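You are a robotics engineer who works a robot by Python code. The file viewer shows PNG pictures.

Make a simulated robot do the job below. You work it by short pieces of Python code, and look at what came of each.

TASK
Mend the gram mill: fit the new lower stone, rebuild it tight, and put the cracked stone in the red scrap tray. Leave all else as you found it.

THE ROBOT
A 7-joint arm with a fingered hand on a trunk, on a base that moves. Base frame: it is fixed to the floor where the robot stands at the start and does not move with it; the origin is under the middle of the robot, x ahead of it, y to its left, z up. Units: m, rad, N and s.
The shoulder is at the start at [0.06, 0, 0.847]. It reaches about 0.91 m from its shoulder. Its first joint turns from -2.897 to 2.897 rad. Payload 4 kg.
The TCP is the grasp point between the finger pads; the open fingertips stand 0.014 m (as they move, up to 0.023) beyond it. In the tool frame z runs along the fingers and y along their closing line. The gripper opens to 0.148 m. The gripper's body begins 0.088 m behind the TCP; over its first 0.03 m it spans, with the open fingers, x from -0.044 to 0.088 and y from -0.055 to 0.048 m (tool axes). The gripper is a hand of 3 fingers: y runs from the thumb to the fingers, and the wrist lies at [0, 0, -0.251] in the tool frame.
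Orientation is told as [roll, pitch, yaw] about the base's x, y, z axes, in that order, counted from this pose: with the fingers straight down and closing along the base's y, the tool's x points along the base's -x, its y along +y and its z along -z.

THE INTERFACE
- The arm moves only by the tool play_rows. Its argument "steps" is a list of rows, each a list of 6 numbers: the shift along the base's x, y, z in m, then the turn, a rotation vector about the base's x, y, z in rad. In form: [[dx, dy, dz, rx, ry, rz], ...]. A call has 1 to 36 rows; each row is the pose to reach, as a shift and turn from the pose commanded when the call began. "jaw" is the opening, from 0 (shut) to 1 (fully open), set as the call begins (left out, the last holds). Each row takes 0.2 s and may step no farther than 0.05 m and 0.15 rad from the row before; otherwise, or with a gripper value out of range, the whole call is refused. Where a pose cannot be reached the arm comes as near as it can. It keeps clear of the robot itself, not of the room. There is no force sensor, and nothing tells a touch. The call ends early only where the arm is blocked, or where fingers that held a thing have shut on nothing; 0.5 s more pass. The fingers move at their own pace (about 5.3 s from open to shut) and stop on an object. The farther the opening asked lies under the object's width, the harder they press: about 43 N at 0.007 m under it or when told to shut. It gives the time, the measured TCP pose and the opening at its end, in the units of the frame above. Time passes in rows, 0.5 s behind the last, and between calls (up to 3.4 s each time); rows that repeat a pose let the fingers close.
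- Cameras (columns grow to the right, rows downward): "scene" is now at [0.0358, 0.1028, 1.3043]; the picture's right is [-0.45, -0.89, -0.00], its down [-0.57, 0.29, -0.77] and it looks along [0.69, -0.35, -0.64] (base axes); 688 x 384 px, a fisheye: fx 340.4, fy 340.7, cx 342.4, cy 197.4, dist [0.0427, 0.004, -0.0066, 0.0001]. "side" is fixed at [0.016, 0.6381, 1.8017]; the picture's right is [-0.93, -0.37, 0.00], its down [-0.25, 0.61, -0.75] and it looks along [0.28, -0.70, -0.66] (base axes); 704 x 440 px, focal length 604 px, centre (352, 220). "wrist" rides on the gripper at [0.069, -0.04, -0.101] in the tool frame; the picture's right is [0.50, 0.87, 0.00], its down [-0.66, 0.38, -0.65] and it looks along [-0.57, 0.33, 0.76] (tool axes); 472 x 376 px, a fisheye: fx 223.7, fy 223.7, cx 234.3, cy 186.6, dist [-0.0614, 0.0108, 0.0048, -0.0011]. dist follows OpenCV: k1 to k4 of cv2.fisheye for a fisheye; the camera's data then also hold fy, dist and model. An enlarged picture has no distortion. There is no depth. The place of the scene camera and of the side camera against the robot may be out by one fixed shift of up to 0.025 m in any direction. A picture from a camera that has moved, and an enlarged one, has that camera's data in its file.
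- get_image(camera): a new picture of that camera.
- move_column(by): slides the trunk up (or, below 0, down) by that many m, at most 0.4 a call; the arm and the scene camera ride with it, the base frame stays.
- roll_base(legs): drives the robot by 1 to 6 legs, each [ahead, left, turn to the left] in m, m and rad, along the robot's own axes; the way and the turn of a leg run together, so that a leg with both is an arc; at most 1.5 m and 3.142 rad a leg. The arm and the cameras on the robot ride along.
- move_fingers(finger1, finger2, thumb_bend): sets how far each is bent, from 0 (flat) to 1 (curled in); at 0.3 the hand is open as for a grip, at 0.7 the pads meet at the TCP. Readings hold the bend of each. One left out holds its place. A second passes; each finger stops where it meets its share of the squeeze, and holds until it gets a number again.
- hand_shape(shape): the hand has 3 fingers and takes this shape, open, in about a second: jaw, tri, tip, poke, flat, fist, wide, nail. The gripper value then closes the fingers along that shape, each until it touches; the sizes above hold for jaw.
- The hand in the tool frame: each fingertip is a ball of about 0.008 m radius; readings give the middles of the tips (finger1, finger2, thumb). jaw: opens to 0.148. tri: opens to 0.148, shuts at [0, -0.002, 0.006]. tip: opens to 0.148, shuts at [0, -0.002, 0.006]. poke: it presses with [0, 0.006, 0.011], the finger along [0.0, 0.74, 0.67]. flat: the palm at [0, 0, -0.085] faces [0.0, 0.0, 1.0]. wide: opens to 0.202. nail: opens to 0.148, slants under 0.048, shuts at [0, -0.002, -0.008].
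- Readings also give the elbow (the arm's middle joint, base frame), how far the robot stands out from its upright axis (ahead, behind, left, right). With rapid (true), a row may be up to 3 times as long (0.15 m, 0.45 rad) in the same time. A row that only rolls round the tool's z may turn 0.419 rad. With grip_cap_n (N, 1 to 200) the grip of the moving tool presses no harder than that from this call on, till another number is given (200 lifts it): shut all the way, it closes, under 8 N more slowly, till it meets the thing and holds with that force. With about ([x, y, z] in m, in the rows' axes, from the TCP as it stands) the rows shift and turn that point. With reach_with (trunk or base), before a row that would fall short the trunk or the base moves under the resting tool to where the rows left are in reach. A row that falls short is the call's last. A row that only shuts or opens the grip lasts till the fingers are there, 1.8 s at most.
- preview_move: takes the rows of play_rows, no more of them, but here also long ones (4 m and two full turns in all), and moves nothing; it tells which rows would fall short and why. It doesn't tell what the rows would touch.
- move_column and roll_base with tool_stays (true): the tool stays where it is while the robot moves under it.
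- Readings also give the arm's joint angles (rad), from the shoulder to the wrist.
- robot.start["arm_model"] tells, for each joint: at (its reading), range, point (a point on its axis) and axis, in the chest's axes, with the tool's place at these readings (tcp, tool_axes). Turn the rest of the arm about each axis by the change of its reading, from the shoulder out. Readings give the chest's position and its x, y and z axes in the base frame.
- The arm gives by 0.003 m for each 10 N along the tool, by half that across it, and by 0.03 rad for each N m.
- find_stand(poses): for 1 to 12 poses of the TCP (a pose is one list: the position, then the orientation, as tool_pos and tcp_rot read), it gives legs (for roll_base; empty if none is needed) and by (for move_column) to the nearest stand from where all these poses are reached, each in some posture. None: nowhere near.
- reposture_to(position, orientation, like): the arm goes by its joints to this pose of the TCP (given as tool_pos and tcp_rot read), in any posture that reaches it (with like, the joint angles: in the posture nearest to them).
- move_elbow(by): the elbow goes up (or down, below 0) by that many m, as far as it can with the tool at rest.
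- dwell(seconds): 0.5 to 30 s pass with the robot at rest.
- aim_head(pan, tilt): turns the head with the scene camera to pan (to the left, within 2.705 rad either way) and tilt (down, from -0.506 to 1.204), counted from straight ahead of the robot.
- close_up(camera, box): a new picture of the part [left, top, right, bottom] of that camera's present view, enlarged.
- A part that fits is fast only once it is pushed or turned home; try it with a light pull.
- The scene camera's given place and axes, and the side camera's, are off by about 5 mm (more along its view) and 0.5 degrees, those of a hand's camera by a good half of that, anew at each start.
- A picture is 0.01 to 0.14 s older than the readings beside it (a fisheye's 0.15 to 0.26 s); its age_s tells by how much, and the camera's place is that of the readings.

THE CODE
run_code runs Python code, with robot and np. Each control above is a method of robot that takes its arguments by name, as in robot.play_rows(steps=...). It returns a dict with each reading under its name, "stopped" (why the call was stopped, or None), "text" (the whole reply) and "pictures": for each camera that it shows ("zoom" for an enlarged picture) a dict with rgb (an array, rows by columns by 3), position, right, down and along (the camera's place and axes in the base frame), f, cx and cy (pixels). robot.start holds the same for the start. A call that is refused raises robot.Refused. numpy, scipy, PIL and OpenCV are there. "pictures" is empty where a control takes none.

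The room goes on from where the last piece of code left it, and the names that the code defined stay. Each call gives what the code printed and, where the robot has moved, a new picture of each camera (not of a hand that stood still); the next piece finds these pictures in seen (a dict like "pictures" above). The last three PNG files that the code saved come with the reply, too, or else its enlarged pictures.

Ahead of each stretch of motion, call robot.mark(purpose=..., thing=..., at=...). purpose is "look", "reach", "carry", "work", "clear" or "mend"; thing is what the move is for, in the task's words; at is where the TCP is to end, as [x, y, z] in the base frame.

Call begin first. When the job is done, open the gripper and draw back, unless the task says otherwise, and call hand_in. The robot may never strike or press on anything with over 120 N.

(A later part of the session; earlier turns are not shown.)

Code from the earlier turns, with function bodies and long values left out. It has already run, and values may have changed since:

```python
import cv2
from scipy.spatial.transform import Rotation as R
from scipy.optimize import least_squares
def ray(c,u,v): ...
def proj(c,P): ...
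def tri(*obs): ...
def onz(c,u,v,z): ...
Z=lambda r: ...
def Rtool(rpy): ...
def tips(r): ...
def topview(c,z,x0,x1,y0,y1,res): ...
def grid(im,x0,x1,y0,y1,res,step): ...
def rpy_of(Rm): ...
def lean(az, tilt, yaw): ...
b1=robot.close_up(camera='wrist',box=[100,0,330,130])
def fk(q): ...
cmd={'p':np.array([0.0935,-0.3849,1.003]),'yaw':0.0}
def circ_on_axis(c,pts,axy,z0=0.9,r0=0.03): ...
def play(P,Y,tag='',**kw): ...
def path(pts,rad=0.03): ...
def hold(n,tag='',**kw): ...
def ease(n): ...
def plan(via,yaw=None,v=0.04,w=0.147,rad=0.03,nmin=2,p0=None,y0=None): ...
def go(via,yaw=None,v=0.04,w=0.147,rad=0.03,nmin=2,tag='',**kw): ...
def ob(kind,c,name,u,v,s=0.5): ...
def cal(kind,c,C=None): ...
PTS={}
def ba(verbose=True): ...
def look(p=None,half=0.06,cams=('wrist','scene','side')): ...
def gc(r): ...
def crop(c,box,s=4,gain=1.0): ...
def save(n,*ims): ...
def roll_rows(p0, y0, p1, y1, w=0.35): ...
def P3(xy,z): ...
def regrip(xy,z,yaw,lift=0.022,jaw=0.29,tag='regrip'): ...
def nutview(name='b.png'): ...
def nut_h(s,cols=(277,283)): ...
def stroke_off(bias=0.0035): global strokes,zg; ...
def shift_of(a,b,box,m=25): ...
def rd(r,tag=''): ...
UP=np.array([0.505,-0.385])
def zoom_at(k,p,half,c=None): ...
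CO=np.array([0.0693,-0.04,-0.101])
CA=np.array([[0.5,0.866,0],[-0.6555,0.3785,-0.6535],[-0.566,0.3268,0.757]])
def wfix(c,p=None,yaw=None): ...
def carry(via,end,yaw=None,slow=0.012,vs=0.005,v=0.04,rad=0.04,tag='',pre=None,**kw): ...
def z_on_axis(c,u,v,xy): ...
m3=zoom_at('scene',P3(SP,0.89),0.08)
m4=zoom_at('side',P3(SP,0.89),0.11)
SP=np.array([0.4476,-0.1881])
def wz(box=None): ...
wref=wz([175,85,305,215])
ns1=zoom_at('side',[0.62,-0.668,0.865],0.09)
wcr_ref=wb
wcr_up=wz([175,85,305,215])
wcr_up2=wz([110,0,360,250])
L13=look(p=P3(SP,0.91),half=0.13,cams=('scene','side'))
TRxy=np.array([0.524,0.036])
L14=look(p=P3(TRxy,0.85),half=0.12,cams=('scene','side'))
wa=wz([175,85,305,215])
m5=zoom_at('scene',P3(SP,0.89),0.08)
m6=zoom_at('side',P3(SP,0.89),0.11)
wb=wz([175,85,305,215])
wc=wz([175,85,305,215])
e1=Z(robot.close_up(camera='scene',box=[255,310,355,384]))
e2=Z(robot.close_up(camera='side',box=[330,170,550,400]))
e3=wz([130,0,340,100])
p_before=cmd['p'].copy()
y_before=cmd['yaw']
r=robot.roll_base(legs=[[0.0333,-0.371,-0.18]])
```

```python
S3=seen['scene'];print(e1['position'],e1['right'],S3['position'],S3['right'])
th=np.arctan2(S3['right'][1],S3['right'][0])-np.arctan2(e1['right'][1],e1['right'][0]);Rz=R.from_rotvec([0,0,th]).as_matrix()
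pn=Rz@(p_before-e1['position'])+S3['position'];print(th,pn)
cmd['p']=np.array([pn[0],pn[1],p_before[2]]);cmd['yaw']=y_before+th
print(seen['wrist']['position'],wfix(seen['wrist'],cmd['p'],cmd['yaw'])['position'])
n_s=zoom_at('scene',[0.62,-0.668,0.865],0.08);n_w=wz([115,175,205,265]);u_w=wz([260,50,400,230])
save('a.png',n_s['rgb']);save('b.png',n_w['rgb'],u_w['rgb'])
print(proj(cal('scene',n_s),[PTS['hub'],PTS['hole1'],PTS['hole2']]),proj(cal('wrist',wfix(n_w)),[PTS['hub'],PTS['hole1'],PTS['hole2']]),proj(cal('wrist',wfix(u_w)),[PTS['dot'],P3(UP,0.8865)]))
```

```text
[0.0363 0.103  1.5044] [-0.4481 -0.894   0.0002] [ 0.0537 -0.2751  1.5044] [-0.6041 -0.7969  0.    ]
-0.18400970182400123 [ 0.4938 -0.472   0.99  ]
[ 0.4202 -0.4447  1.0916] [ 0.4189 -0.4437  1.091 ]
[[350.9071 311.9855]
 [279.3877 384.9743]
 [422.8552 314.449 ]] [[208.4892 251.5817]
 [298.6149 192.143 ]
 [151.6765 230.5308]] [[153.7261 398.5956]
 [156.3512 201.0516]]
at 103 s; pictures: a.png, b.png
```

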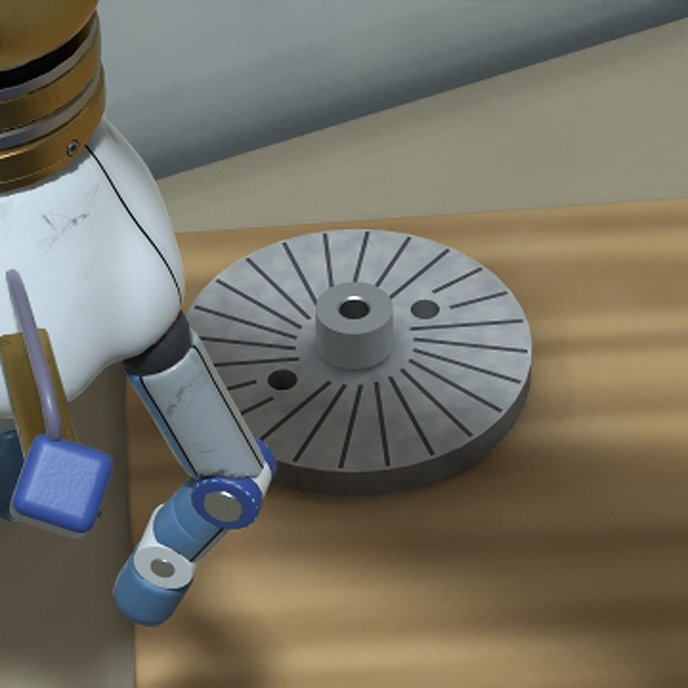

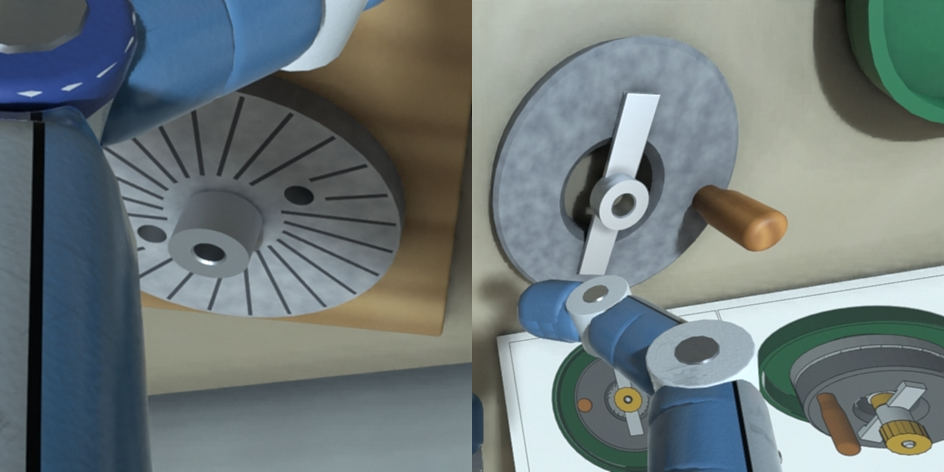

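```python
for n,a,b in (('hub',(353,306),(209,254)),('hole1',(282.5,379.5),(299,195.5)),('hole2',(425,308.5),(152,234))):
    ob('scene',n_s,n,*a,1.0);ob('wrist',wfix(n_w),n,*b,0.7)
ob('wrist',wfix(u_w),'dot',156,399,0.7)
ba(False)
for n in ('hub','hole1','hole2','sp'): print(n,PTS[n])
cs=cal('scene',n_s);A,B=onz(cs,282.5,379.5,0.862),onz(cs,425,308.5,0.862);a1=np.arctan2(*(A-B)[1::-1])
cw=cal('wrist',wfix(n_w));A,B=onz(cw,299,195.5,0.862),onz(cw,152,234,0.862);a2=np.arctan2(*(A-B)[1::-1])
print(np.degrees([a1,a2]))
NS=(PTS['hub'][:2]*2+PTS['hole1'][:2]+PTS['hole2'][:2])/4;yn=-0.7+(a1+a2)/2-np.radians(80.55);print(NS,yn)
P,Y=plan([[0.575,-0.635,0.965],P3(NS,0.935),P3(NS,0.905)],yn,v=0.035,rad=[0.04,0.02])
pv=robot.preview_move(steps=[[*map(float,p-cmd['p']),0,0,float(y-cmd['yaw'])] for p,y in zip(P+[P3(NS,0.877)],Y+[Y[-1]])]);print(pv['text'])
if 'every row is in reach' in pv['text']:
    r=play(P,Y,'over new stone');wa=wz([150,60,330,240]);save('a.png',wa['rgb'])
```

```text
{'scene': array([-0.0005,  0.0001, -0.0063, -0.0015, -0.0026, -0.0035]), 'side': array([ 0.0018, -0.0003,  0.0091,  0.001 ,  0.0021, -0.001 ]), 'wrist': array([-0.    ,  0.0003,  0.0048,  0.0018, -0.0065,  0.0022]), 'shift': array([ 0.0082,  0.001 , -0.0037])}
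rms 0.5486164365865632 [('wrist', array([ 0.0232, -0.3439,  0.9964]), np.float64(1.5)), ('wrist', array([ 0.4762, -0.2208,  0.9936]), np.float64(1.3)), ('scene', 'bar2', np.float64(1.1)), ('wrist', array([ 0.4519, -0.1571,  0.9928]), np.float64(1.1))]
hub [ 0.622  -0.6701  0.8799]
hole1 [ 0.6223 -0.6381  0.8616]
hole2 [ 0.6216 -0.7027  0.8614]
sp [ 0.4476 -0.1885  0.9407]
[89.5831 89.1053]
[ 0.622  -0.6703] -0.5465119994473622
every row is in reach
fingertips at the last pose, as now bent (base frame): [[0.608, -0.644, 0.871], [0.653, -0.671, 0.871], [0.607, -0.696, 0.871]]
over new stone t 105.2 stop None cmd [ 0.622  -0.6703  0.905 ] err mm [ 1.1 -0.2 -0.1] rot [-0.001, 0.002, -0.542] w 0.0422 q [-2.539, -1.236, -2.035, 0.705, -1.007, 1.552, -1.196] elb [0.3105, -0.5833, 1.1424]
at 105 s; pictures: scene, wrist, side, a.png
```

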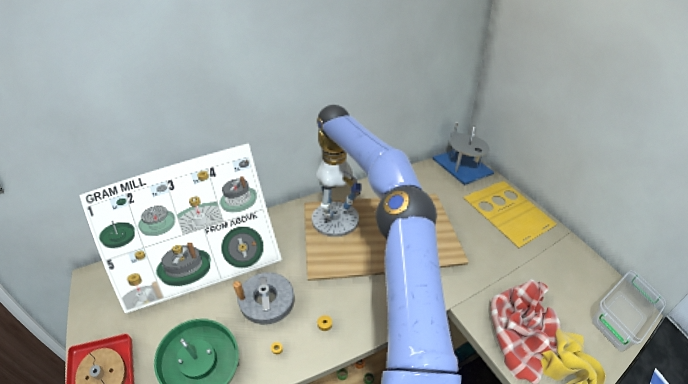

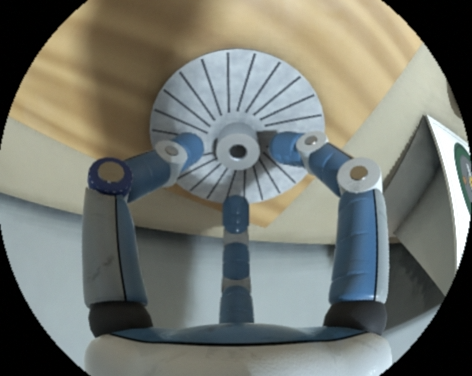

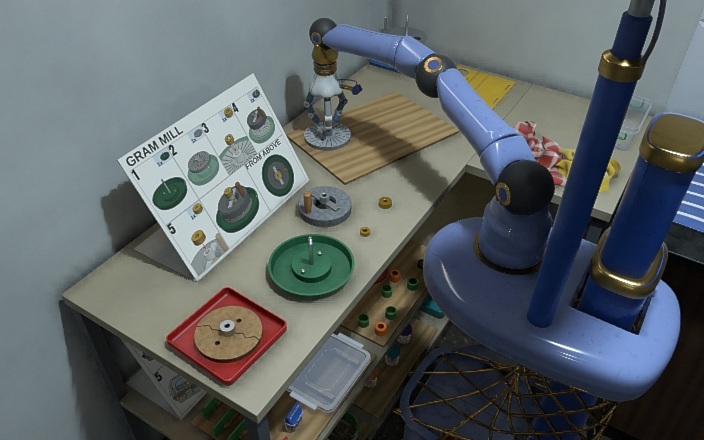

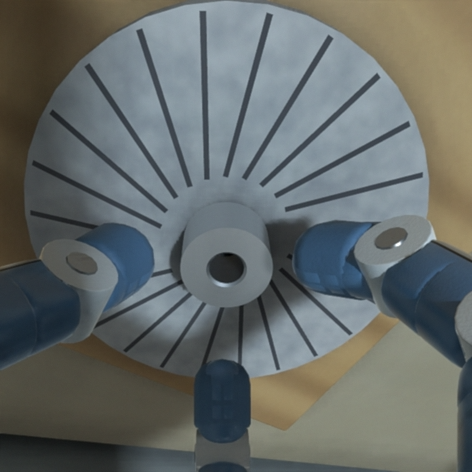

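```python
from scipy.ndimage import map_coordinates,gaussian_filter
def edges(c,ctr,rad,win=6,n=180,thr=4,azr=None):
    im=gaussian_filter(c['rgb'].astype(float),(0.8,0.8,0));H,Wd=im.shape[:2]
    az=np.linspace(0,2*np.pi,n,endpoint=False) if azr is None else np.radians(np.linspace(*azr,n))
    E=np.stack([np.cos(az),np.sin(az),0*az],1);Tn=np.stack([-np.sin(az),np.cos(az),0*az],1)
    uv=proj(c,ctr+rad*E);t=proj(c,ctr+rad*E+1e-4*Tn)-uv;t/=np.linalg.norm(t,axis=1)[:,None];nn=np.stack([t[:,1],-t[:,0]],1)
    s=np.arange(-win,win+.01,0.25);out=[]
    for p,m in zip(uv,nn):
        if not(win<p[0]<Wd-win-1 and win<p[1]<H-win-1): continue
        q=p+s[:,None]*m;v=np.stack([map_coordinates(im[...,k],[q[:,1],q[:,0]],order=1) for k in range(3)],1)
        g=np.linalg.norm(v[4:]-v[:-4],axis=1);i=g.argmax()
        if g[i]>thr and 0<i<len(g)-1: out.append(q[i+2])
    return np.array(out)
def fitc(c,ctr,rad,free='xy',wins=(8,3),azr=None,show=None):
    ctr=np.array(ctr,float)
    for win in wins:
        E=edges(c,ctr,rad,win,azr=azr);o=np.array(c['position']);D=np.array([ray(c,*e)[1] for e in E])
        def un(x):
            v=dict(x=ctr[0],y=ctr[1],z=ctr[2],r=rad);v.update(zip(free,x));return np.array([v['x'],v['y'],v['z']]),v['r']
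        def f(x):
            cc,rr=un(x);Pp=o+D*((cc[2]-o[2])/D[:,2])[:,None];return (np.linalg.norm(Pp[:,:2]-cc[:2],axis=1)-rr)*1000
        x0=[dict(x=ctr[0],y=ctr[1],z=ctr[2],r=rad)[k] for k in free]
        s=least_squares(f,x0,loss='soft_l1',f_scale=0.2,x_scale=0.001);s=least_squares(f,s.x,loss='cauchy',f_scale=0.12,x_scale=0.001);ctr,rad=un(s.x)
    inl=np.abs(s.fun)<0.3
    if show is not None:
        for e,i in zip(E,inl): cv2.circle(show,(int(round(e[0])),int(round(e[1]))),1,(0,255,0) if i else (255,0,0),-1)
    return ctr,round(rad,5),int(inl.sum())
def cw_(z): return cal('wrist',wfix(z))
im=wa['rgb'].copy()
print('new rim',fitc(cw_(wa),P3(NS,0.8615),0.065,'xyz',show=im),'hub',fitc(cw_(wa),P3(NS,0.8795),0.014,'xyz',show=im),fitc(cw_(wa),P3(NS,0.8795),0.014,'xyr'))
print('old hub gripped',fitc(cw_(wcr_ref),P3(SP,0.8935),0.014,'xyz'),fitc(cw_(wcr_ref),P3(SP,0.8935),0.014,'xyr'))
print('old hub up',fitc(cw_(wcr_up),P3(SP,0.9785),0.014,'xyz'),fitc(cw_(wcr_up),P3(SP,0.9785),0.014,'xyr'),'rim',fitc(cw_(wcr_up2),P3(SP,0.961),0.065,'xyz'),fitc(cw_(wcr_up2),P3(SP,0.9605),0.065,'xyr'))
print('old hub from above',fitc(cw_(wref),P3(SP,0.8935),0.014,'xyz'),fitc(cw_(wref),P3(SP,0.8935),0.014,'xyr'))
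print('side new',fitc(cal('side',ns1),P3(NS,0.8615),0.065,'xyr'),'side old',fitc(cal('side',m4),P3(SP,0.8757),0.065,'xyr'))
print('scene new',fitc(cal('scene',n_s),P3(NS,0.8615),0.065,'xyr'),'scene old',fitc(cal('scene',m3),P3(SP,0.8757),0.065,'xyr'))
save('a.png',im)
```

```text
new rim (array([ 0.6219, -0.6689,  0.8623]), 0.065, 130) hub (array([ 0.6214, -0.6688,  0.8809]), 0.014, 170) (array([ 0.6222, -0.6688,  0.8795]), np.float64(0.01416), 169)
old hub gripped (array([ 0.4492, -0.1876,  0.8941]), 0.014, 156) (array([ 0.4497, -0.1876,  0.8935]), np.float64(0.01408), 156)
old hub up (array([ 0.4483, -0.1875,  0.9792]), 0.014, 180) (array([ 0.4488, -0.1876,  0.9785]), np.float64(0.0141), 180) rim (array([ 0.4492, -0.1875,  0.9605]), 0.065, 98) (array([ 0.4492, -0.1875,  0.9605]), np.float64(0.06501), 101)
old hub from above (array([ 0.4488, -0.1877,  0.8941]), 0.014, 163) (array([ 0.4491, -0.1877,  0.8935]), np.float64(0.01405), 163)
side new (array([ 0.622 , -0.67  ,  0.8615]), np.float64(0.06486), 157) side old (array([ 0.448 , -0.1889,  0.8757]), np.float64(0.06493), 172)
scene new (array([ 0.6225, -0.6708,  0.8615]), np.float64(0.06509), 129) scene old (array([ 0.4478, -0.1888,  0.8757]), np.float64(0.06492), 178)
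at 105 s; pictures: a.png
```

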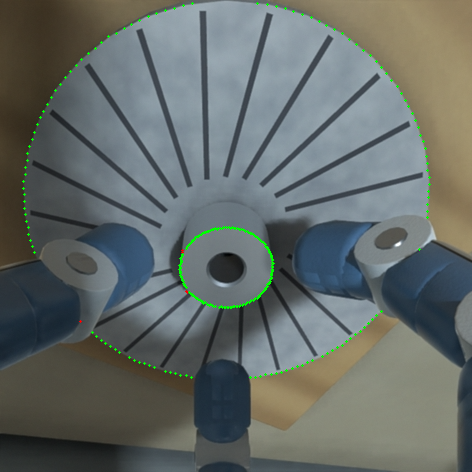

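```python
NS=np.array([0.6208,-0.6694])
r=go([P3(NS,0.89),P3(NS,0.8777)],v=0.012,tag='at new hub')
r=hold(1,jaw=0.1,grip_cap_n=20,tag='grip new');print(gc(r),r['fingertips'])
wn0=wz([175,85,305,215]);wn0b=wz([110,0,360,250])
robot.mark(purpose='carry',thing='new lower stone',at=list(P3(SP,0.891)))
if 0.021<r['gripper_width']<0.032:
    r=go([P3(NS,0.90),[0.60,-0.657,0.925]],v=0.014,rad=0.015,tag='lift new')
wn1=wz([175,85,305,215]);wn1b=wz([110,0,360,250])
for a,b in ((wn0,wn0b),(wn1,wn1b)):
    p=a['cmd'][0];print(fitc(cw_(a),p+[0.001,0.0005,0.003],0.014,'xyz')[0]-p,fitc(cw_(b),p+[0.001,0.0005,-0.0155],0.065,'xyz')[0]-p)
save('a.png',wn0['rgb'],wn1['rgb'],wcr_up['rgb'])
```

```text
at new hub t 106.4 stop None cmd [ 0.6208 -0.6694  0.8777] err mm [ 0.8 -0.2 -1.3] rot [-0.001, 0.002, -0.544] w 0.0427 q [-2.51, -1.257, -2.039, 0.78, -1.019, 1.492, -1.161] elb [0.3078, -0.5952, 1.1358]
grip new t 107.8 stop None cmd [ 0.6208 -0.6694  0.8777] err mm [ 1.  -0.5 -1.7] rot [-0.003, 0.002, -0.542] w 0.0221 q [-2.51, -1.257, -2.04, 0.78, -1.021, 1.491, -1.162] elb [0.3068, -0.592, 1.1359]
(array([0.0005, 0.0006]), np.float64(0.018566465518823454)) [[0.0158, 0.0103, 0.006], [-0.0167, 0.0091, 0.0055], [-0.001, -0.0178, 0.0061]]
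lift new t 109.6 stop None cmd [ 0.6   -0.657  0.925] err mm [-0.1  0.3 -0.2] rot [-0.001, 0.002, -0.542] w 0.0221 q [-2.431, -1.145, -1.991, 0.932, -0.984, 1.52, -1.098] elb [0.2802, -0.6054, 1.1739]
[0.0015 0.0009 0.0027] [ 0.0018  0.0007 -0.0155]
[0.0012 0.0008 0.0025] [ 0.0016  0.0008 -0.0159]
at 110 s; pictures: scene, wrist, side, a.png
```

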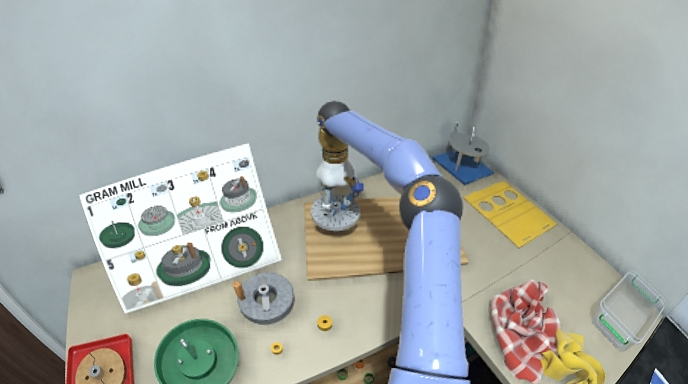

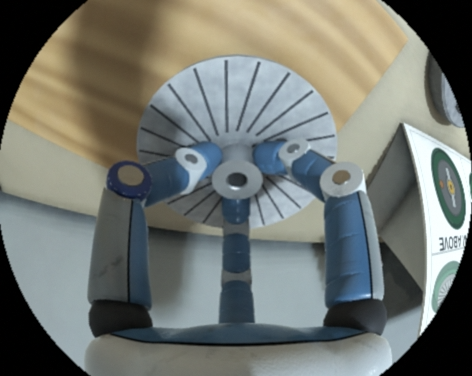

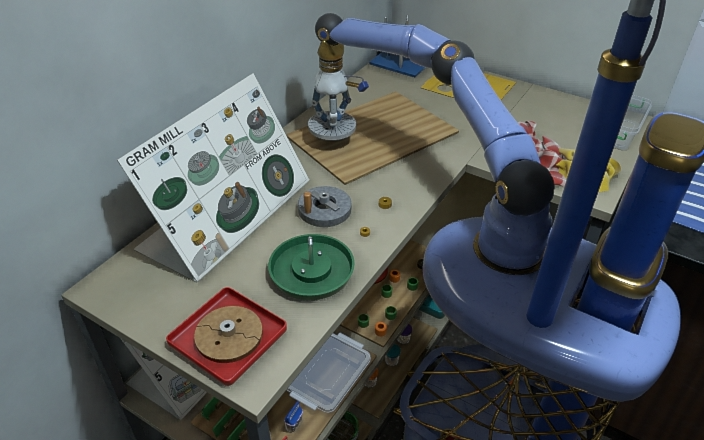

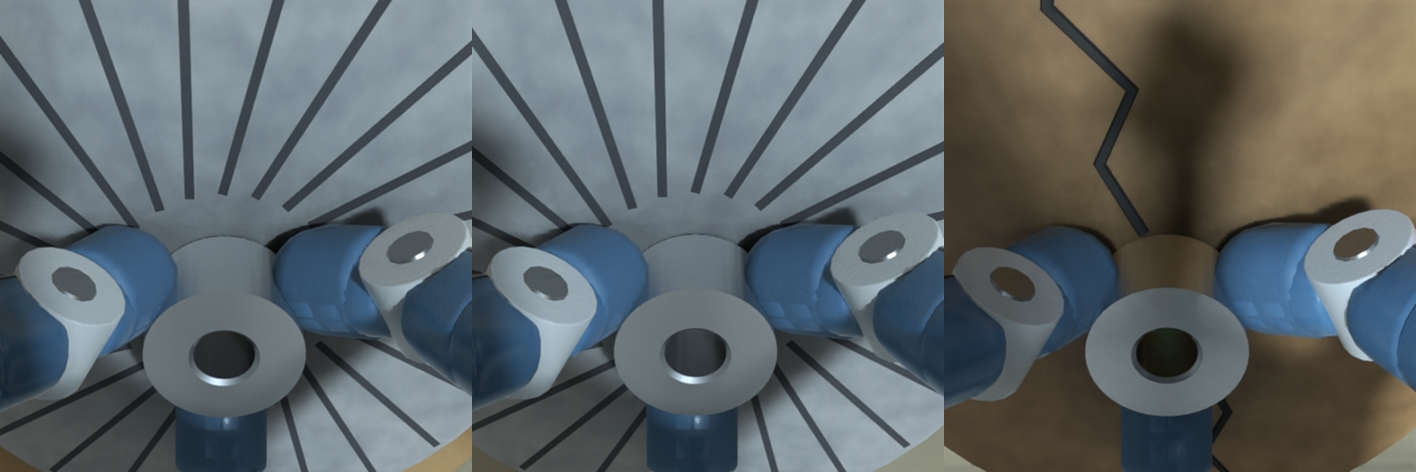

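```python
m7=Z(robot.close_up(camera='scene',box=[150,305,240,384]))
r=go([[0.485,-0.56,0.992],[0.4476,-0.27,0.992],P3(SP,0.977)],yaw=-0.7,v=0.035,rad=[0.07,0.04],tag='new over spindle')
wn2=wz([175,85,305,215]);wn2b=wz([110,0,360,250])
L15=look(p=P3(SP,0.91),half=0.13,cams=('scene','side'))
save('a.png',wcr_up2['rgb'],wn2b['rgb']);save('b.png',L13['side']['rgb'],L15['side']['rgb']);save('c.png',m7['rgb'],L15['scene']['rgb'])
```

```text
new over spindle t 113.7 stop None cmd [ 0.4476 -0.1881  0.977 ] err mm [ 0.7  1.3 -0.4] rot [0.003, 0.006, -0.694] w 0.0221 q [-2.857, -0.66, -1.841, 1.787, -0.672, 1.232, 0.147] elb [0.2671, -0.4468, 1.3075]
at 114 s; pictures: scene, wrist, side, a.png, b.png, c.png
```

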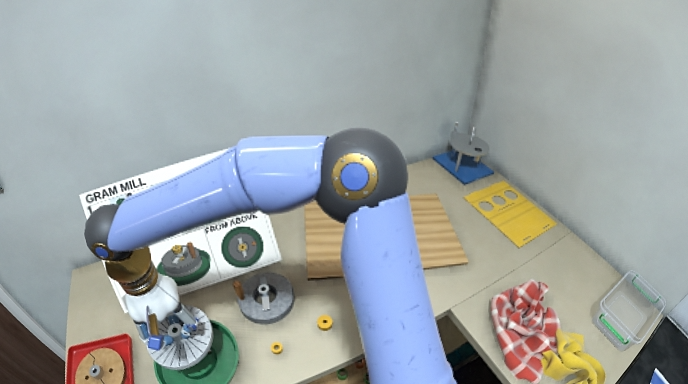

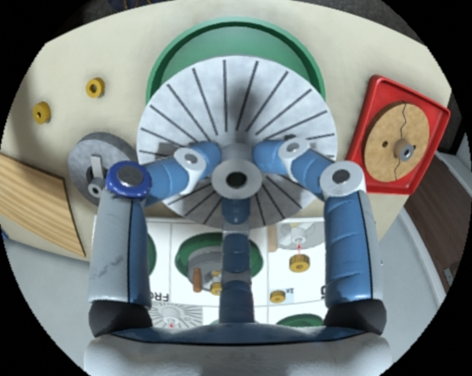

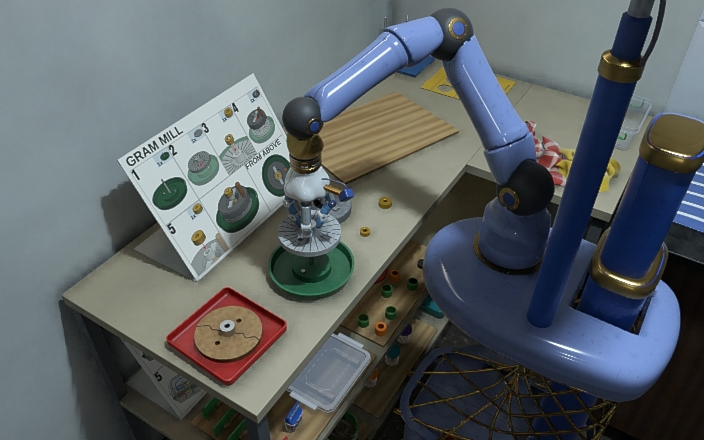

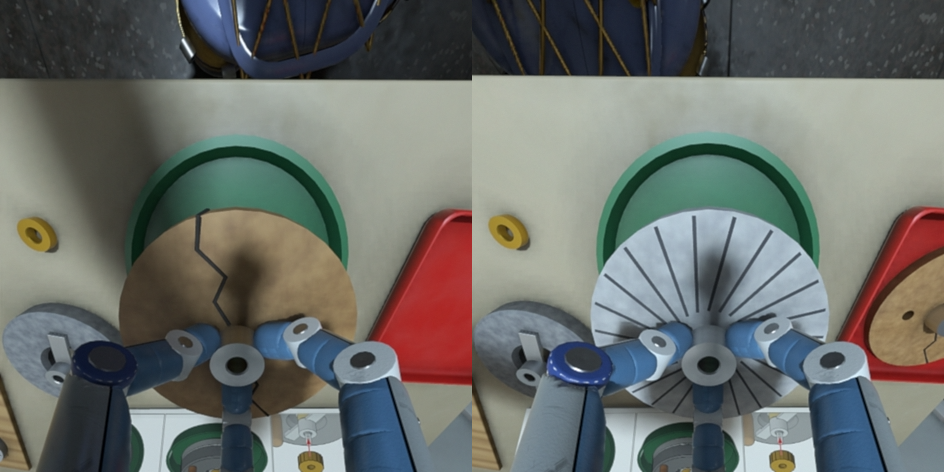

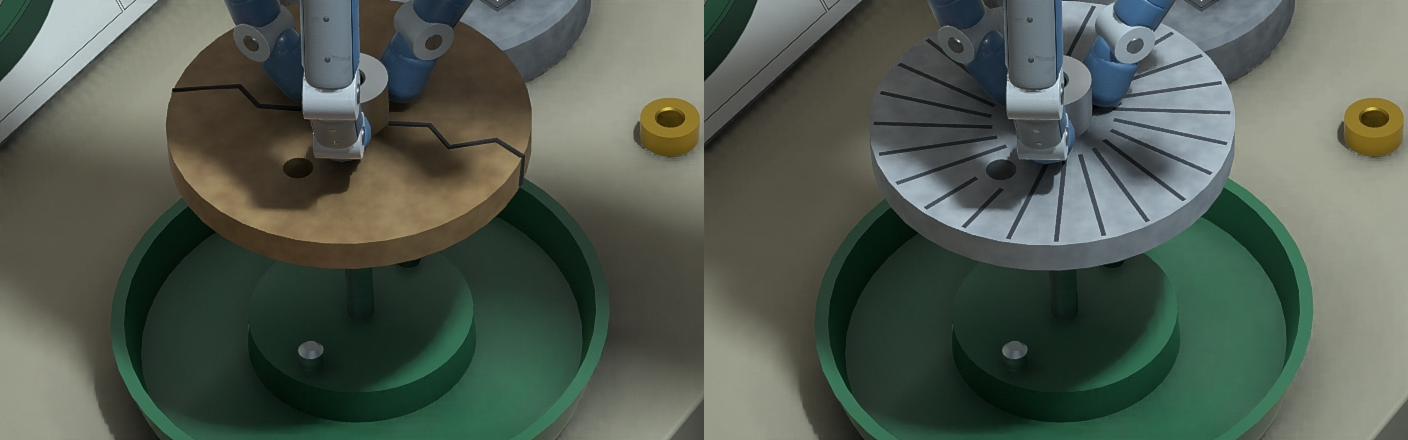

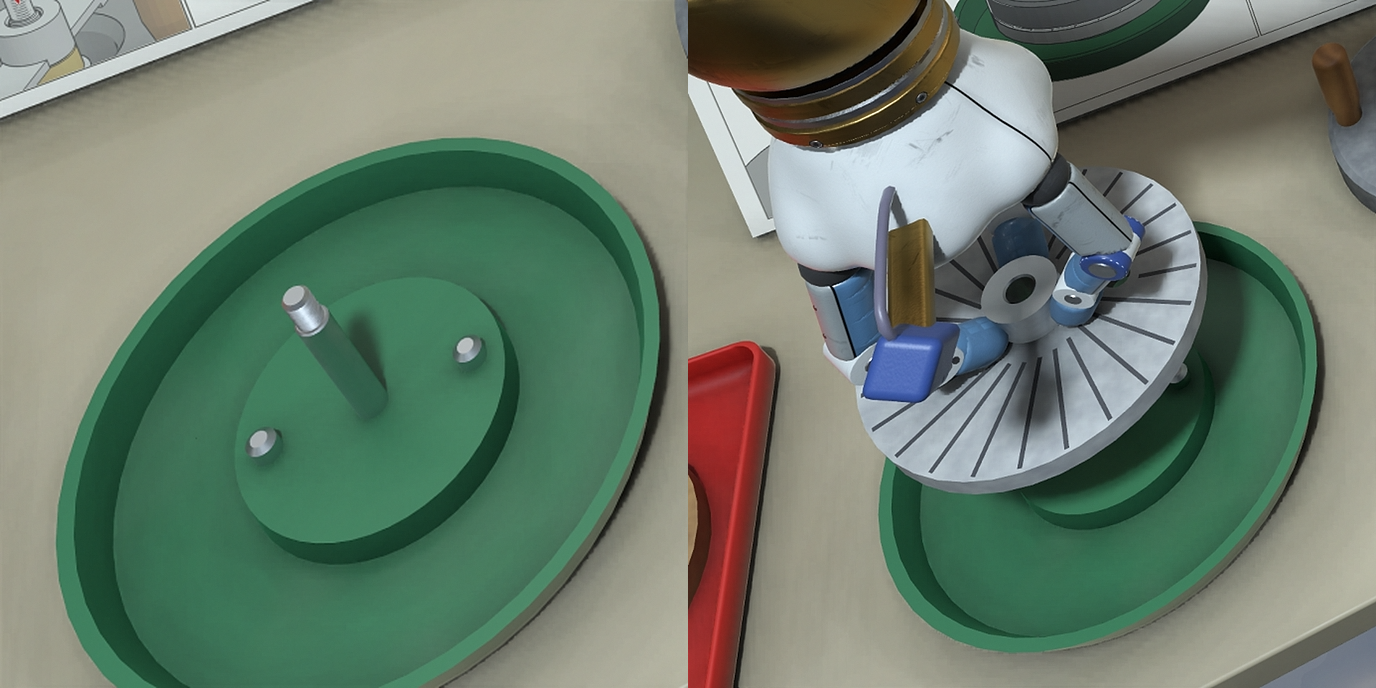

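```python
print('side old',fitc(cal('side',L13['side']),P3(SP,0.9605),0.065,'xy'),'new',fitc(cal('side',L15['side']),P3(SP,0.9605),0.065,'xy'))
print('scene new',fitc(cal('scene',L15['scene']),P3(SP,0.9605),0.065,'xy'),'sp',onz(cal('scene',m7),295,296,0.9407))
for z in (wcr_up2,wn2b): print('pan',fitc(cw_(z),P3(SP,0.8655),0.0945,'xy',wins=(4,2),azr=(80,110)),fitc(cw_(z),P3(SP,0.9605),0.065,'xyz'))
print(robot.preview_move(steps=[[0,0,-0.01*i,0,0,0] for i in range(1,10)])['text'])
def ik_scan(p,yaw,base=(0.0,-0.371,-0.184),cz=1.047,q0=None):
    Rb=R.from_rotvec([0,0,base[2]]).as_matrix();pt=Rb.T@(np.array(p)-[base[0],base[1],cz]);Rt=Rb.T@Rtool([0,0,yaw])
    q=np.array(q0 or r['joint angles']);out=[]
    for q2 in np.arange(-0.5,-1.46,-0.15):
        def f(x):
            pp,RR,_=fk(x);return np.r_[pp-pt,0.3*R.from_matrix(RR@Rt.T).as_rotvec(),x[1]-q2]
        s=least_squares(f,q);q=s.x;out.append(np.r_[q,s.cost])
    return np.array(out)
print(ik_scan(P3(SP,0.977),-0.7));print(ik_scan(P3(SP,0.891),-0.7))
```

```text
side old (array([ 0.4486, -0.1894,  0.9605]), 0.065, 57) new (array([ 0.4481, -0.1895,  0.9605]), 0.065, 54)
scene new (array([ 0.4483, -0.1891,  0.9605]), 0.065, 113) sp [ 0.4467 -0.1895  0.9407]
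pan (array([ 0.4494, -0.1893,  0.8655]), 0.0945, 126) (array([ 0.4492, -0.1875,  0.9605]), 0.065, 101)
pan (array([ 0.4487, -0.1894,  0.8655]), 0.0945, 105) (array([ 0.449 , -0.1877,  0.9617]), 0.065, 89)
every row is in reach
fingertips at the last pose, as now bent (base frame): [[0.442, -0.171, 0.881], [0.467, -0.192, 0.882], [0.437, -0.202, 0.881]]
[[-2.9821 -0.5    -2.0848  1.7884 -0.4779  1.1377 -0.0013  0.    ]
 [-2.8666 -0.65   -1.8508  1.7884 -0.6653  1.229   0.1515  0.    ]
 [-2.8211 -0.8    -1.6879  1.7884 -0.8219  1.3364  0.2731  0.    ]
 [-2.8112 -0.95   -1.555   1.7884 -0.9589  1.4575  0.3724  0.    ]
 [-2.8245 -1.1    -1.4353  1.7884 -1.0826  1.5904  0.4539  0.    ]
 [-2.8563 -1.25   -1.3189  1.7884 -1.1984  1.7344  0.5201  0.    ]
 [-2.9061 -1.4    -1.1983  1.7884 -1.3116  1.8896  0.5723  0.    ]]
[[-3.3121 -0.5    -2.5445  1.896  -0.3652  0.8552 -0.1007  0.    ]
 [-3.041  -0.65   -2.1572  1.8959 -0.6616  0.9623  0.1387  0.    ]
 [-2.9239 -0.8    -1.9414  1.8959 -0.8586  1.0829  0.287   0.    ]
 [-2.8651 -0.95   -1.7849  1.8959 -1.0129  1.2136  0.3923  0.    ]
 [-2.8386 -1.1    -1.6563  1.8959 -1.1424  1.3521  0.4698  0.    ]
 [-2.8341 -1.25   -1.5409  1.8959 -1.2569  1.4969  0.5267  0.    ]
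 [-2.8473 -1.4    -1.4301  1.8959 -1.3635  1.6475  0.5668  0.    ]]
at 114 s; pictures: scene, wrist, side
```

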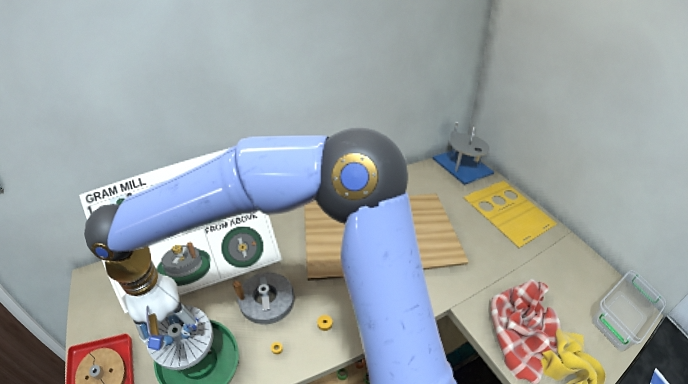

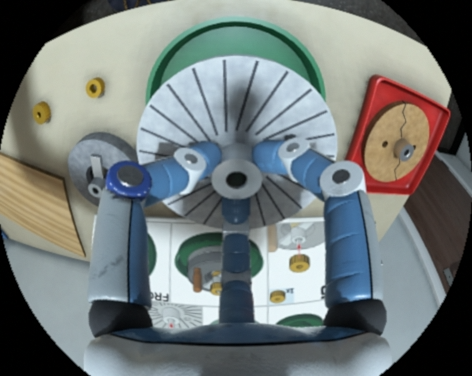

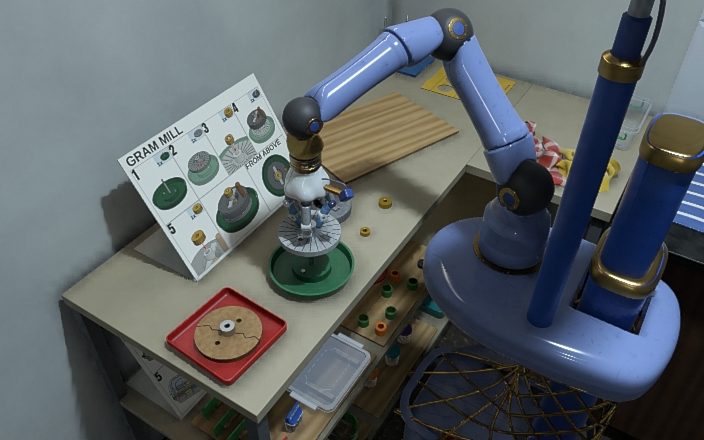

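```python
robot.mark(purpose='carry',thing='new lower stone',at=list(P3(SP,0.891)))
r=robot.roll_base(legs=[[-0.04,0.2,0.0]],tool_stays=True);rd(r,'roll');print(r['robot x, y, heading'])
wn2=wz([175,85,305,215]);wn2b=wz([110,0,360,250])
L15=look(p=P3(SP,0.91),half=0.13,cams=('scene','side'))
def stone_meas(zr,L,wb_,show=True):
    i1,i2,i3=L['side']['rgb'].copy(),L['scene']['rgb'].copy(),wb_['rgb'].copy()
    print('side stone',fitc(cal('side',L['side']),P3(SP,zr),0.065,'xy',show=i1),'pan',fitc(cal('side',L['side']),P3(SP,0.8655),0.091,'xy',wins=(4,2),show=i1))
    print('scene stone',fitc(cal('scene',L['scene']),P3(SP,zr),0.065,'xy',show=i2),'pan',fitc(cal('scene',L['scene']),P3(SP,0.8655),0.091,'xy',wins=(4,2),show=i2))
    print('wrist stone',fitc(cw_(wb_),P3(SP,zr),0.065,'xyz',show=i3),'pan',fitc(cw_(wb_),P3(SP,0.8655),0.091,'xy',wins=(3,2),azr=(85,255),show=i3))
    if show: save('a.png',i1);save('b.png',i2);save('c.png',i3)
print(fitc(cal('side',m6),P3(SP,0.8655),0.091,'xyr',wins=(5,2)),fitc(cal('scene',m3),P3(SP,0.8655),0.091,'xyr',wins=(5,2)))
print('ref');stone_meas(0.9605,L13,wcr_up2,False)
print('now');stone_meas(0.9615,L15,wn2b)
```

```text
roll t 118.6 stop None cmd [ 0.4476 -0.1881  0.977 ] err mm [ 0.5  1.3 -0.5] rot [-0.005, 0.005, -0.693] w 0.0222 q [-2.208, -0.653, -1.672, 1.943, -0.696, 1.225, -0.271] elb [0.1805, -0.3492, 1.3109]
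[-0.0063, -0.1684, -0.183]
(array([ 0.4467, -0.1862,  0.8655]), np.float64(0.09086), 42) (array([ 0.448 , -0.1888,  0.8655]), np.float64(0.09289), 149)
ref
side stone (array([ 0.4486, -0.1894,  0.9605]), 0.065, 57) pan (array([ 0.4464, -0.188 ,  0.8655]), 0.091, 19)
scene stone (array([ 0.447 , -0.1882,  0.9605]), 0.065, 89) pan (array([ 0.4477, -0.1868,  0.8655]), 0.091, 39)
wrist stone (array([ 0.4492, -0.1875,  0.9605]), 0.065, 101) pan (array([ 0.4469, -0.1887,  0.8655]), 0.091, 69)
now
side stone (array([ 0.4477, -0.1885,  0.9615]), 0.065, 79) pan (array([ 0.4462, -0.1888,  0.8655]), 0.091, 38)
scene stone (array([ 0.4466, -0.188 ,  0.9615]), 0.065, 94) pan (array([ 0.4479, -0.1873,  0.8655]), 0.091, 39)
wrist stone (array([ 0.449 , -0.1876,  0.9615]), 0.065, 96) pan (array([ 0.4474, -0.1882,  0.8655]), 0.091, 74)
at 119 s; pictures: scene, wrist, side, a.png, b.png, c.png
```

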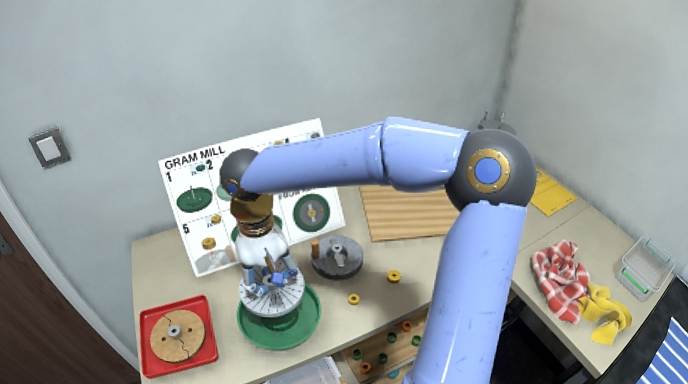

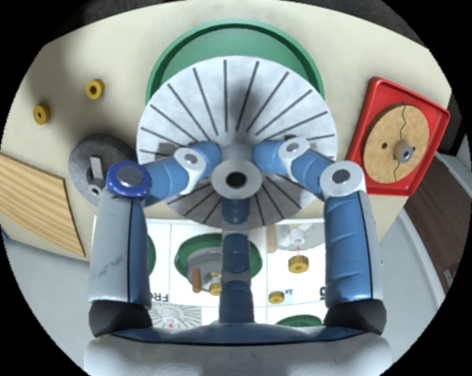

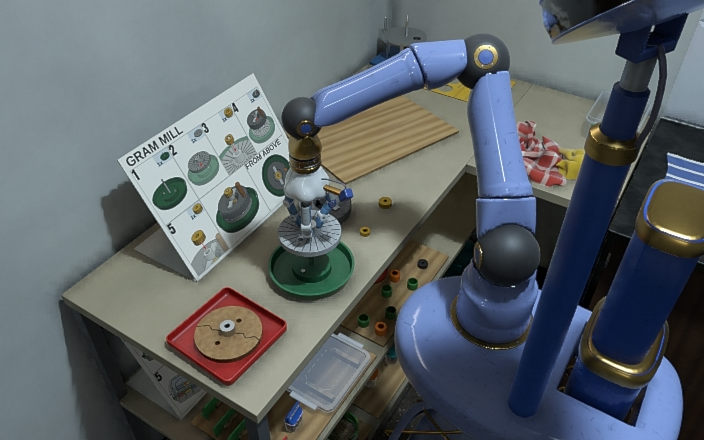

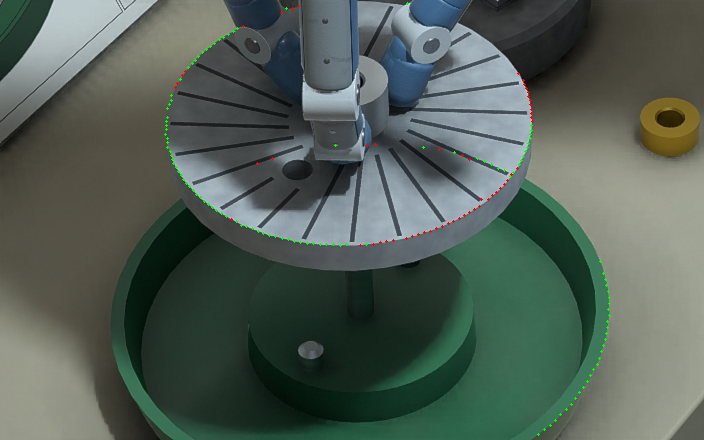

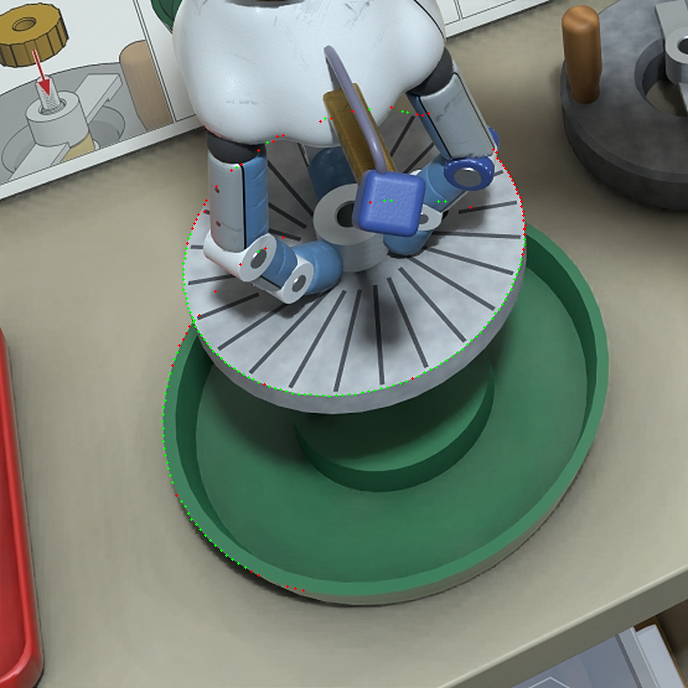

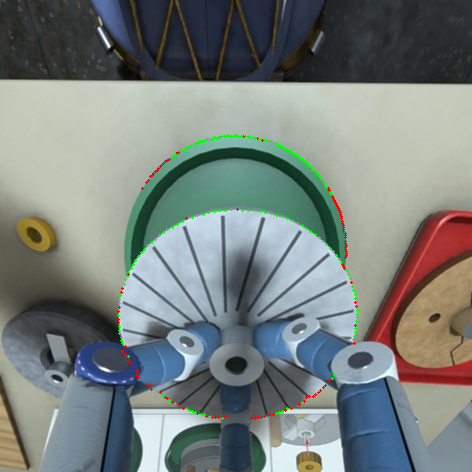

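```python
def tilt_now(r,c):
    Rt=np.stack([c['right'],c['down'],c['along']],1)@np.linalg.inv(CA.T)
    pp,RR,_=fk(r['joint angles']);Rb=np.array(r['chest axes']).T
    print('rot',r['tcp_rot'],'cam',rpy_of(Rt),'fk',rpy_of(Rb@RR),'pos fk',Rb@pp+r['chest position'],'pos cam',c['position']-Rt@CO)
tilt_now(r,wn2b)
def fit3(cams,ctr,rad,wins=(6,3,2)):
    x=np.r_[ctr,0,0]
    Es=[]
    for c in cams:
        cc=fitc(c,ctr,rad,'xy')[0];E=edges(c,cc,rad,4);Es.append((np.array(c['position']),np.array([ray(c,*e)[1] for e in E])))
    def f(x):
        n=np.array([x[3],x[4],1.]);out=[]
        for o,D in Es:
            Pp=o+D*(((x[:3]-o)@n)/(D@n))[:,None];out+=list((np.linalg.norm(Pp-x[:3],axis=1)-rad)*1000)
        return np.array(out)
    s=least_squares(f,x,loss='soft_l1',f_scale=0.2,x_scale=[.001]*3+[.01]*2);s=least_squares(f,s.x,loss='cauchy',f_scale=0.12,x_scale=[.001]*3+[.01]*2)
    return s.x,int((np.abs(s.fun)<0.3).sum())
print('seated old',fit3([cal('side',m4),cal('scene',m3)],P3(SP,0.8757),0.065))
for L,z in ((L13,0.9605),(L15,0.9615)):
    print(fit3([cal('side',L['side']),cal('scene',L['scene'])],P3(SP,z),0.065),'pan scene',fitc(cal('scene',L['scene']),P3([0.448,-0.1888],0.8655),0.0929,'xy',wins=(4,2)),'pan side',fitc(cal('side',L['side']),P3([0.448,-0.1888],0.8655),0.0929,'xy',wins=(4,2)))
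for z in (wcr_up2,wn0b,wn1b,wn2b): print(fit3([cw_(z)],z['cmd'][0]+[0.0015,0.0006,-0.0155],0.065)[0]-np.r_[z['cmd'][0],0,0])
for z in (wcr_up2,wn2b): print('pan wrist',fitc(cw_(z),P3([0.449,-0.1885],0.8655),0.0929,'xy',wins=(3,2),azr=(85,255)))
```

```text
rot [-0.005, 0.005, -0.693] cam [-0.0055  0.0035 -0.6931] fk [-0.0065  0.006  -0.6912] pos fk [ 0.4481 -0.188   0.9754] pos cam [ 0.4492 -0.1886  0.9754]
seated old (array([ 0.4479, -0.1889,  0.8756, -0.0013, -0.0023]), 343)
(array([ 0.4475, -0.1883,  0.9612, -0.0113, -0.0249]), 132) pan scene (array([ 0.4479, -0.1888,  0.8655]), 0.0929, 123) pan side (array([ 0.4482, -0.1889,  0.8655]), 0.0929, 90)
(array([ 0.4474, -0.1879,  0.9613, -0.0179, -0.0145]), 183) pan scene (array([ 0.4477, -0.1892,  0.8655]), 0.0929, 121) pan side (array([ 0.4482, -0.1888,  0.8655]), 0.0929, 88)
[ 0.0015  0.0004 -0.016  -0.0135 -0.0021]
[ 0.0018  0.0007 -0.0156 -0.0023 -0.0006]
[ 0.0016  0.0007 -0.0159 -0.0026 -0.0017]
[ 0.0014  0.0003 -0.0159 -0.012  -0.0078]
pan wrist (array([ 0.4488, -0.1879,  0.8655]), 0.0929, 148)
pan wrist (array([ 0.4492, -0.1891,  0.8655]), 0.0929, 154)
at 119 s; pictures: none, as the robot has not moved
```

```python
def fit3b(cams,azs,ctr,rad,shows=None):
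    x=np.r_[ctr,0,0];Es=[];EE=[]
    for c,az in zip(cams,azs):
        E=np.concatenate([edges(c,np.array(ctr),rad,7,n=int((a[1]-a[0])/1.5),azr=a) for a in az]);EE.append(E);Es.append((np.array(c['position']),np.array([ray(c,*e)[1] for e in E])))
    def f(x):
        n=np.array([x[3],x[4],1.]);out=[]
        for o,D in Es:
            Pp=o+D*(((x[:3]-o)@n)/(D@n))[:,None];out+=list((np.linalg.norm(Pp-x[:3],axis=1)-rad)*1000)
        return np.array(out)
    s=least_squares(f,x,loss='soft_l1',f_scale=0.2,x_scale=[.001]*3+[.01]*2);s=least_squares(f,s.x,loss='cauchy',f_scale=0.15,x_scale=[.001]*3+[.01]*2)
    inl=np.abs(s.fun)<0.3;k=0
    if shows:
        for E,im in zip(EE,shows):
            for e in E: cv2.circle(im,(int(round(e[0])),int(round(e[1]))),1,(0,255,0) if inl[k] else (255,0,0),-1);k+=1
    return s.x,int(inl.sum()),len(inl)
sa=zoom_at('side',P3(SP,0.958),0.082);sb=zoom_at('scene',P3(SP,0.958),0.075)
i1,i2,i3=sa['rgb'].copy(),sb['rgb'].copy(),wn2b['rgb'].copy()
print(fit3b([cal('side',sa),cal('scene',sb)],[[(-20,255)],[(45,290)]],P3([0.4474,-0.188],0.9613),0.065,[i1,i2]))
for z in (wn0b,wn1b,wn2b):
    y=np.degrees(z['cmd'][1])+210
    o=fit3b([cw_(z)],[[(y-85,y+85),(y+125,y+165),(y+195,y+235)]],z['cmd'][0]+[0.0015,0.0006,-0.0158],0.065,[i3] if z is wn2b else None);print(o[0]-np.r_[z['cmd'][0],0,0],o[1:])
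save('a.png',i1);save('b.png',i2);save('c.png',i3,wn1['rgb'],wn2['rgb'])
```

```text
(array([ 0.4473, -0.1879,  0.9613, -0.017 , -0.0159]), 229, 329)
[ 0.0018  0.0007 -0.0157 -0.0017  0.0008] (147, 165)
[ 0.0016  0.0007 -0.016  -0.0045 -0.0035] (131, 163)
[ 0.0014  0.0003 -0.016  -0.0143 -0.0069] (128, 160)
at 119 s; pictures: a.png, b.png, c.png
```

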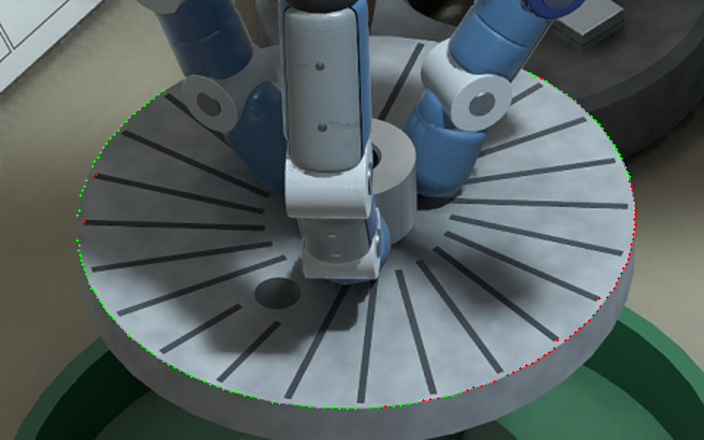

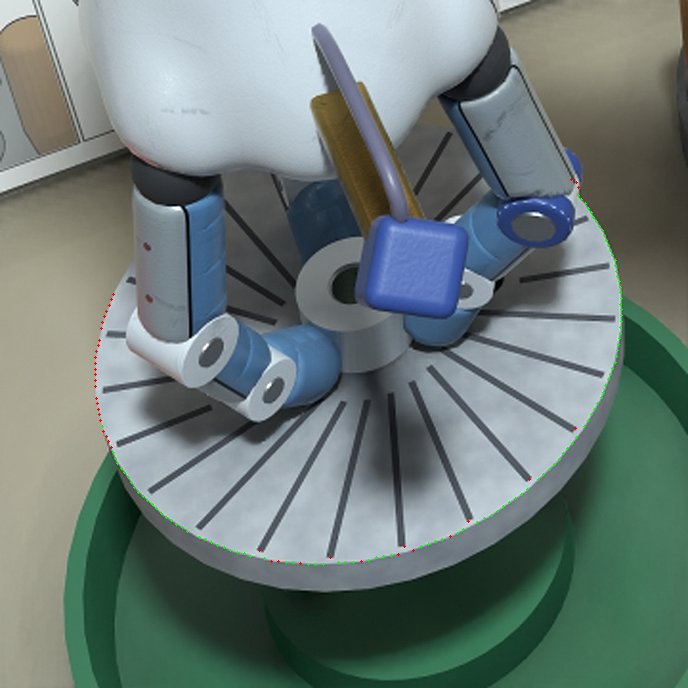

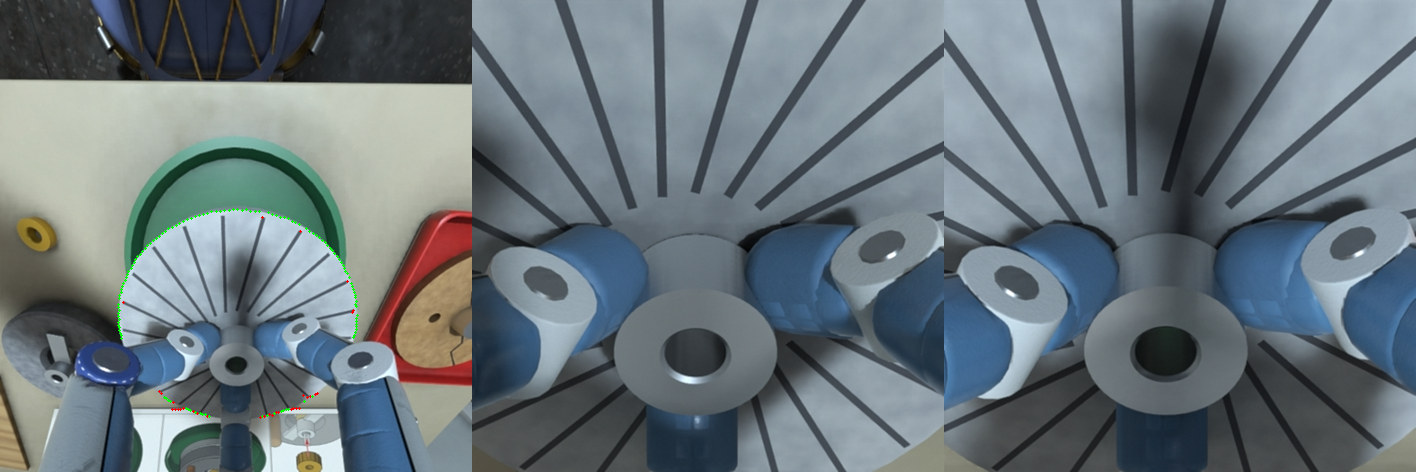

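```python
cd=cal('side',sa);c0=fitc(cd,P3([0.4474,-0.188],0.9613),0.065,'xy',azr=(-20,255))[0];h=onz(cd,277,293,0.9613);print(c0,h-c0,np.degrees(np.arctan2(*(h-c0)[1::-1])))
SP2=SP+[0.0004,-0.0008]
zs=[0.974,0.970,0.966,0.962,0.957,0.953,0.949,0.944,0.937,0.929,0.921,0.913,0.907,0.904]
r=play([P3(SP2,z) for z in zs[:8]],[cmd['yaw']]*8,'onto spindle')
if abs(r['tool_pos'][2]-cmd['p'][2])<0.003 and not r['stopped']:
    r=play([P3(SP2,z) for z in zs[8:]],[cmd['yaw']]*6,'above pins')
wn3=wz([175,85,305,215]);tilt_now(r,wn3)
sa=zoom_at('side',cmd['p']-[0,0,0.02],0.095);sb=zoom_at('scene',cmd['p']-[0,0,0.02],0.08)
save('a.png',sa['rgb']);save('b.png',sb['rgb']);save('c.png',wn2['rgb'],wn3['rgb'])
```

```text
[ 0.4478 -0.1888  0.9613] [0.0053 0.032  0.    ] 80.52714364154997
onto spindle t 120.6 stop None cmd [ 0.448  -0.1889  0.944 ] err mm [ 1.7  0.4 -1.3] rot [-0.005, 0.005, -0.693] w 0.0222 q [-2.248, -0.688, -1.744, 1.99, -0.754, 1.15, -0.236] elb [0.1907, -0.3535, 1.301]
above pins t 122.1 stop None cmd [ 0.448  -0.1889  0.904 ] err mm [ 0.9  0.7 -0.3] rot [-0.003, 0.005, -0.693] w 0.0229 q [-2.302, -0.735, -1.831, 2.039, -0.831, 1.065, -0.182] elb [0.209, -0.3554, 1.2898]
rot [-0.003, 0.005, -0.693] cam [-0.0042  0.0057 -0.6935] fk [-0.0042  0.0063 -0.6921] pos fk [ 0.4484 -0.1885  0.9027] pos cam [ 0.4491 -0.1882  0.9027]
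at 122 s; pictures: scene, wrist, side, a.png, b.png, c.png
```

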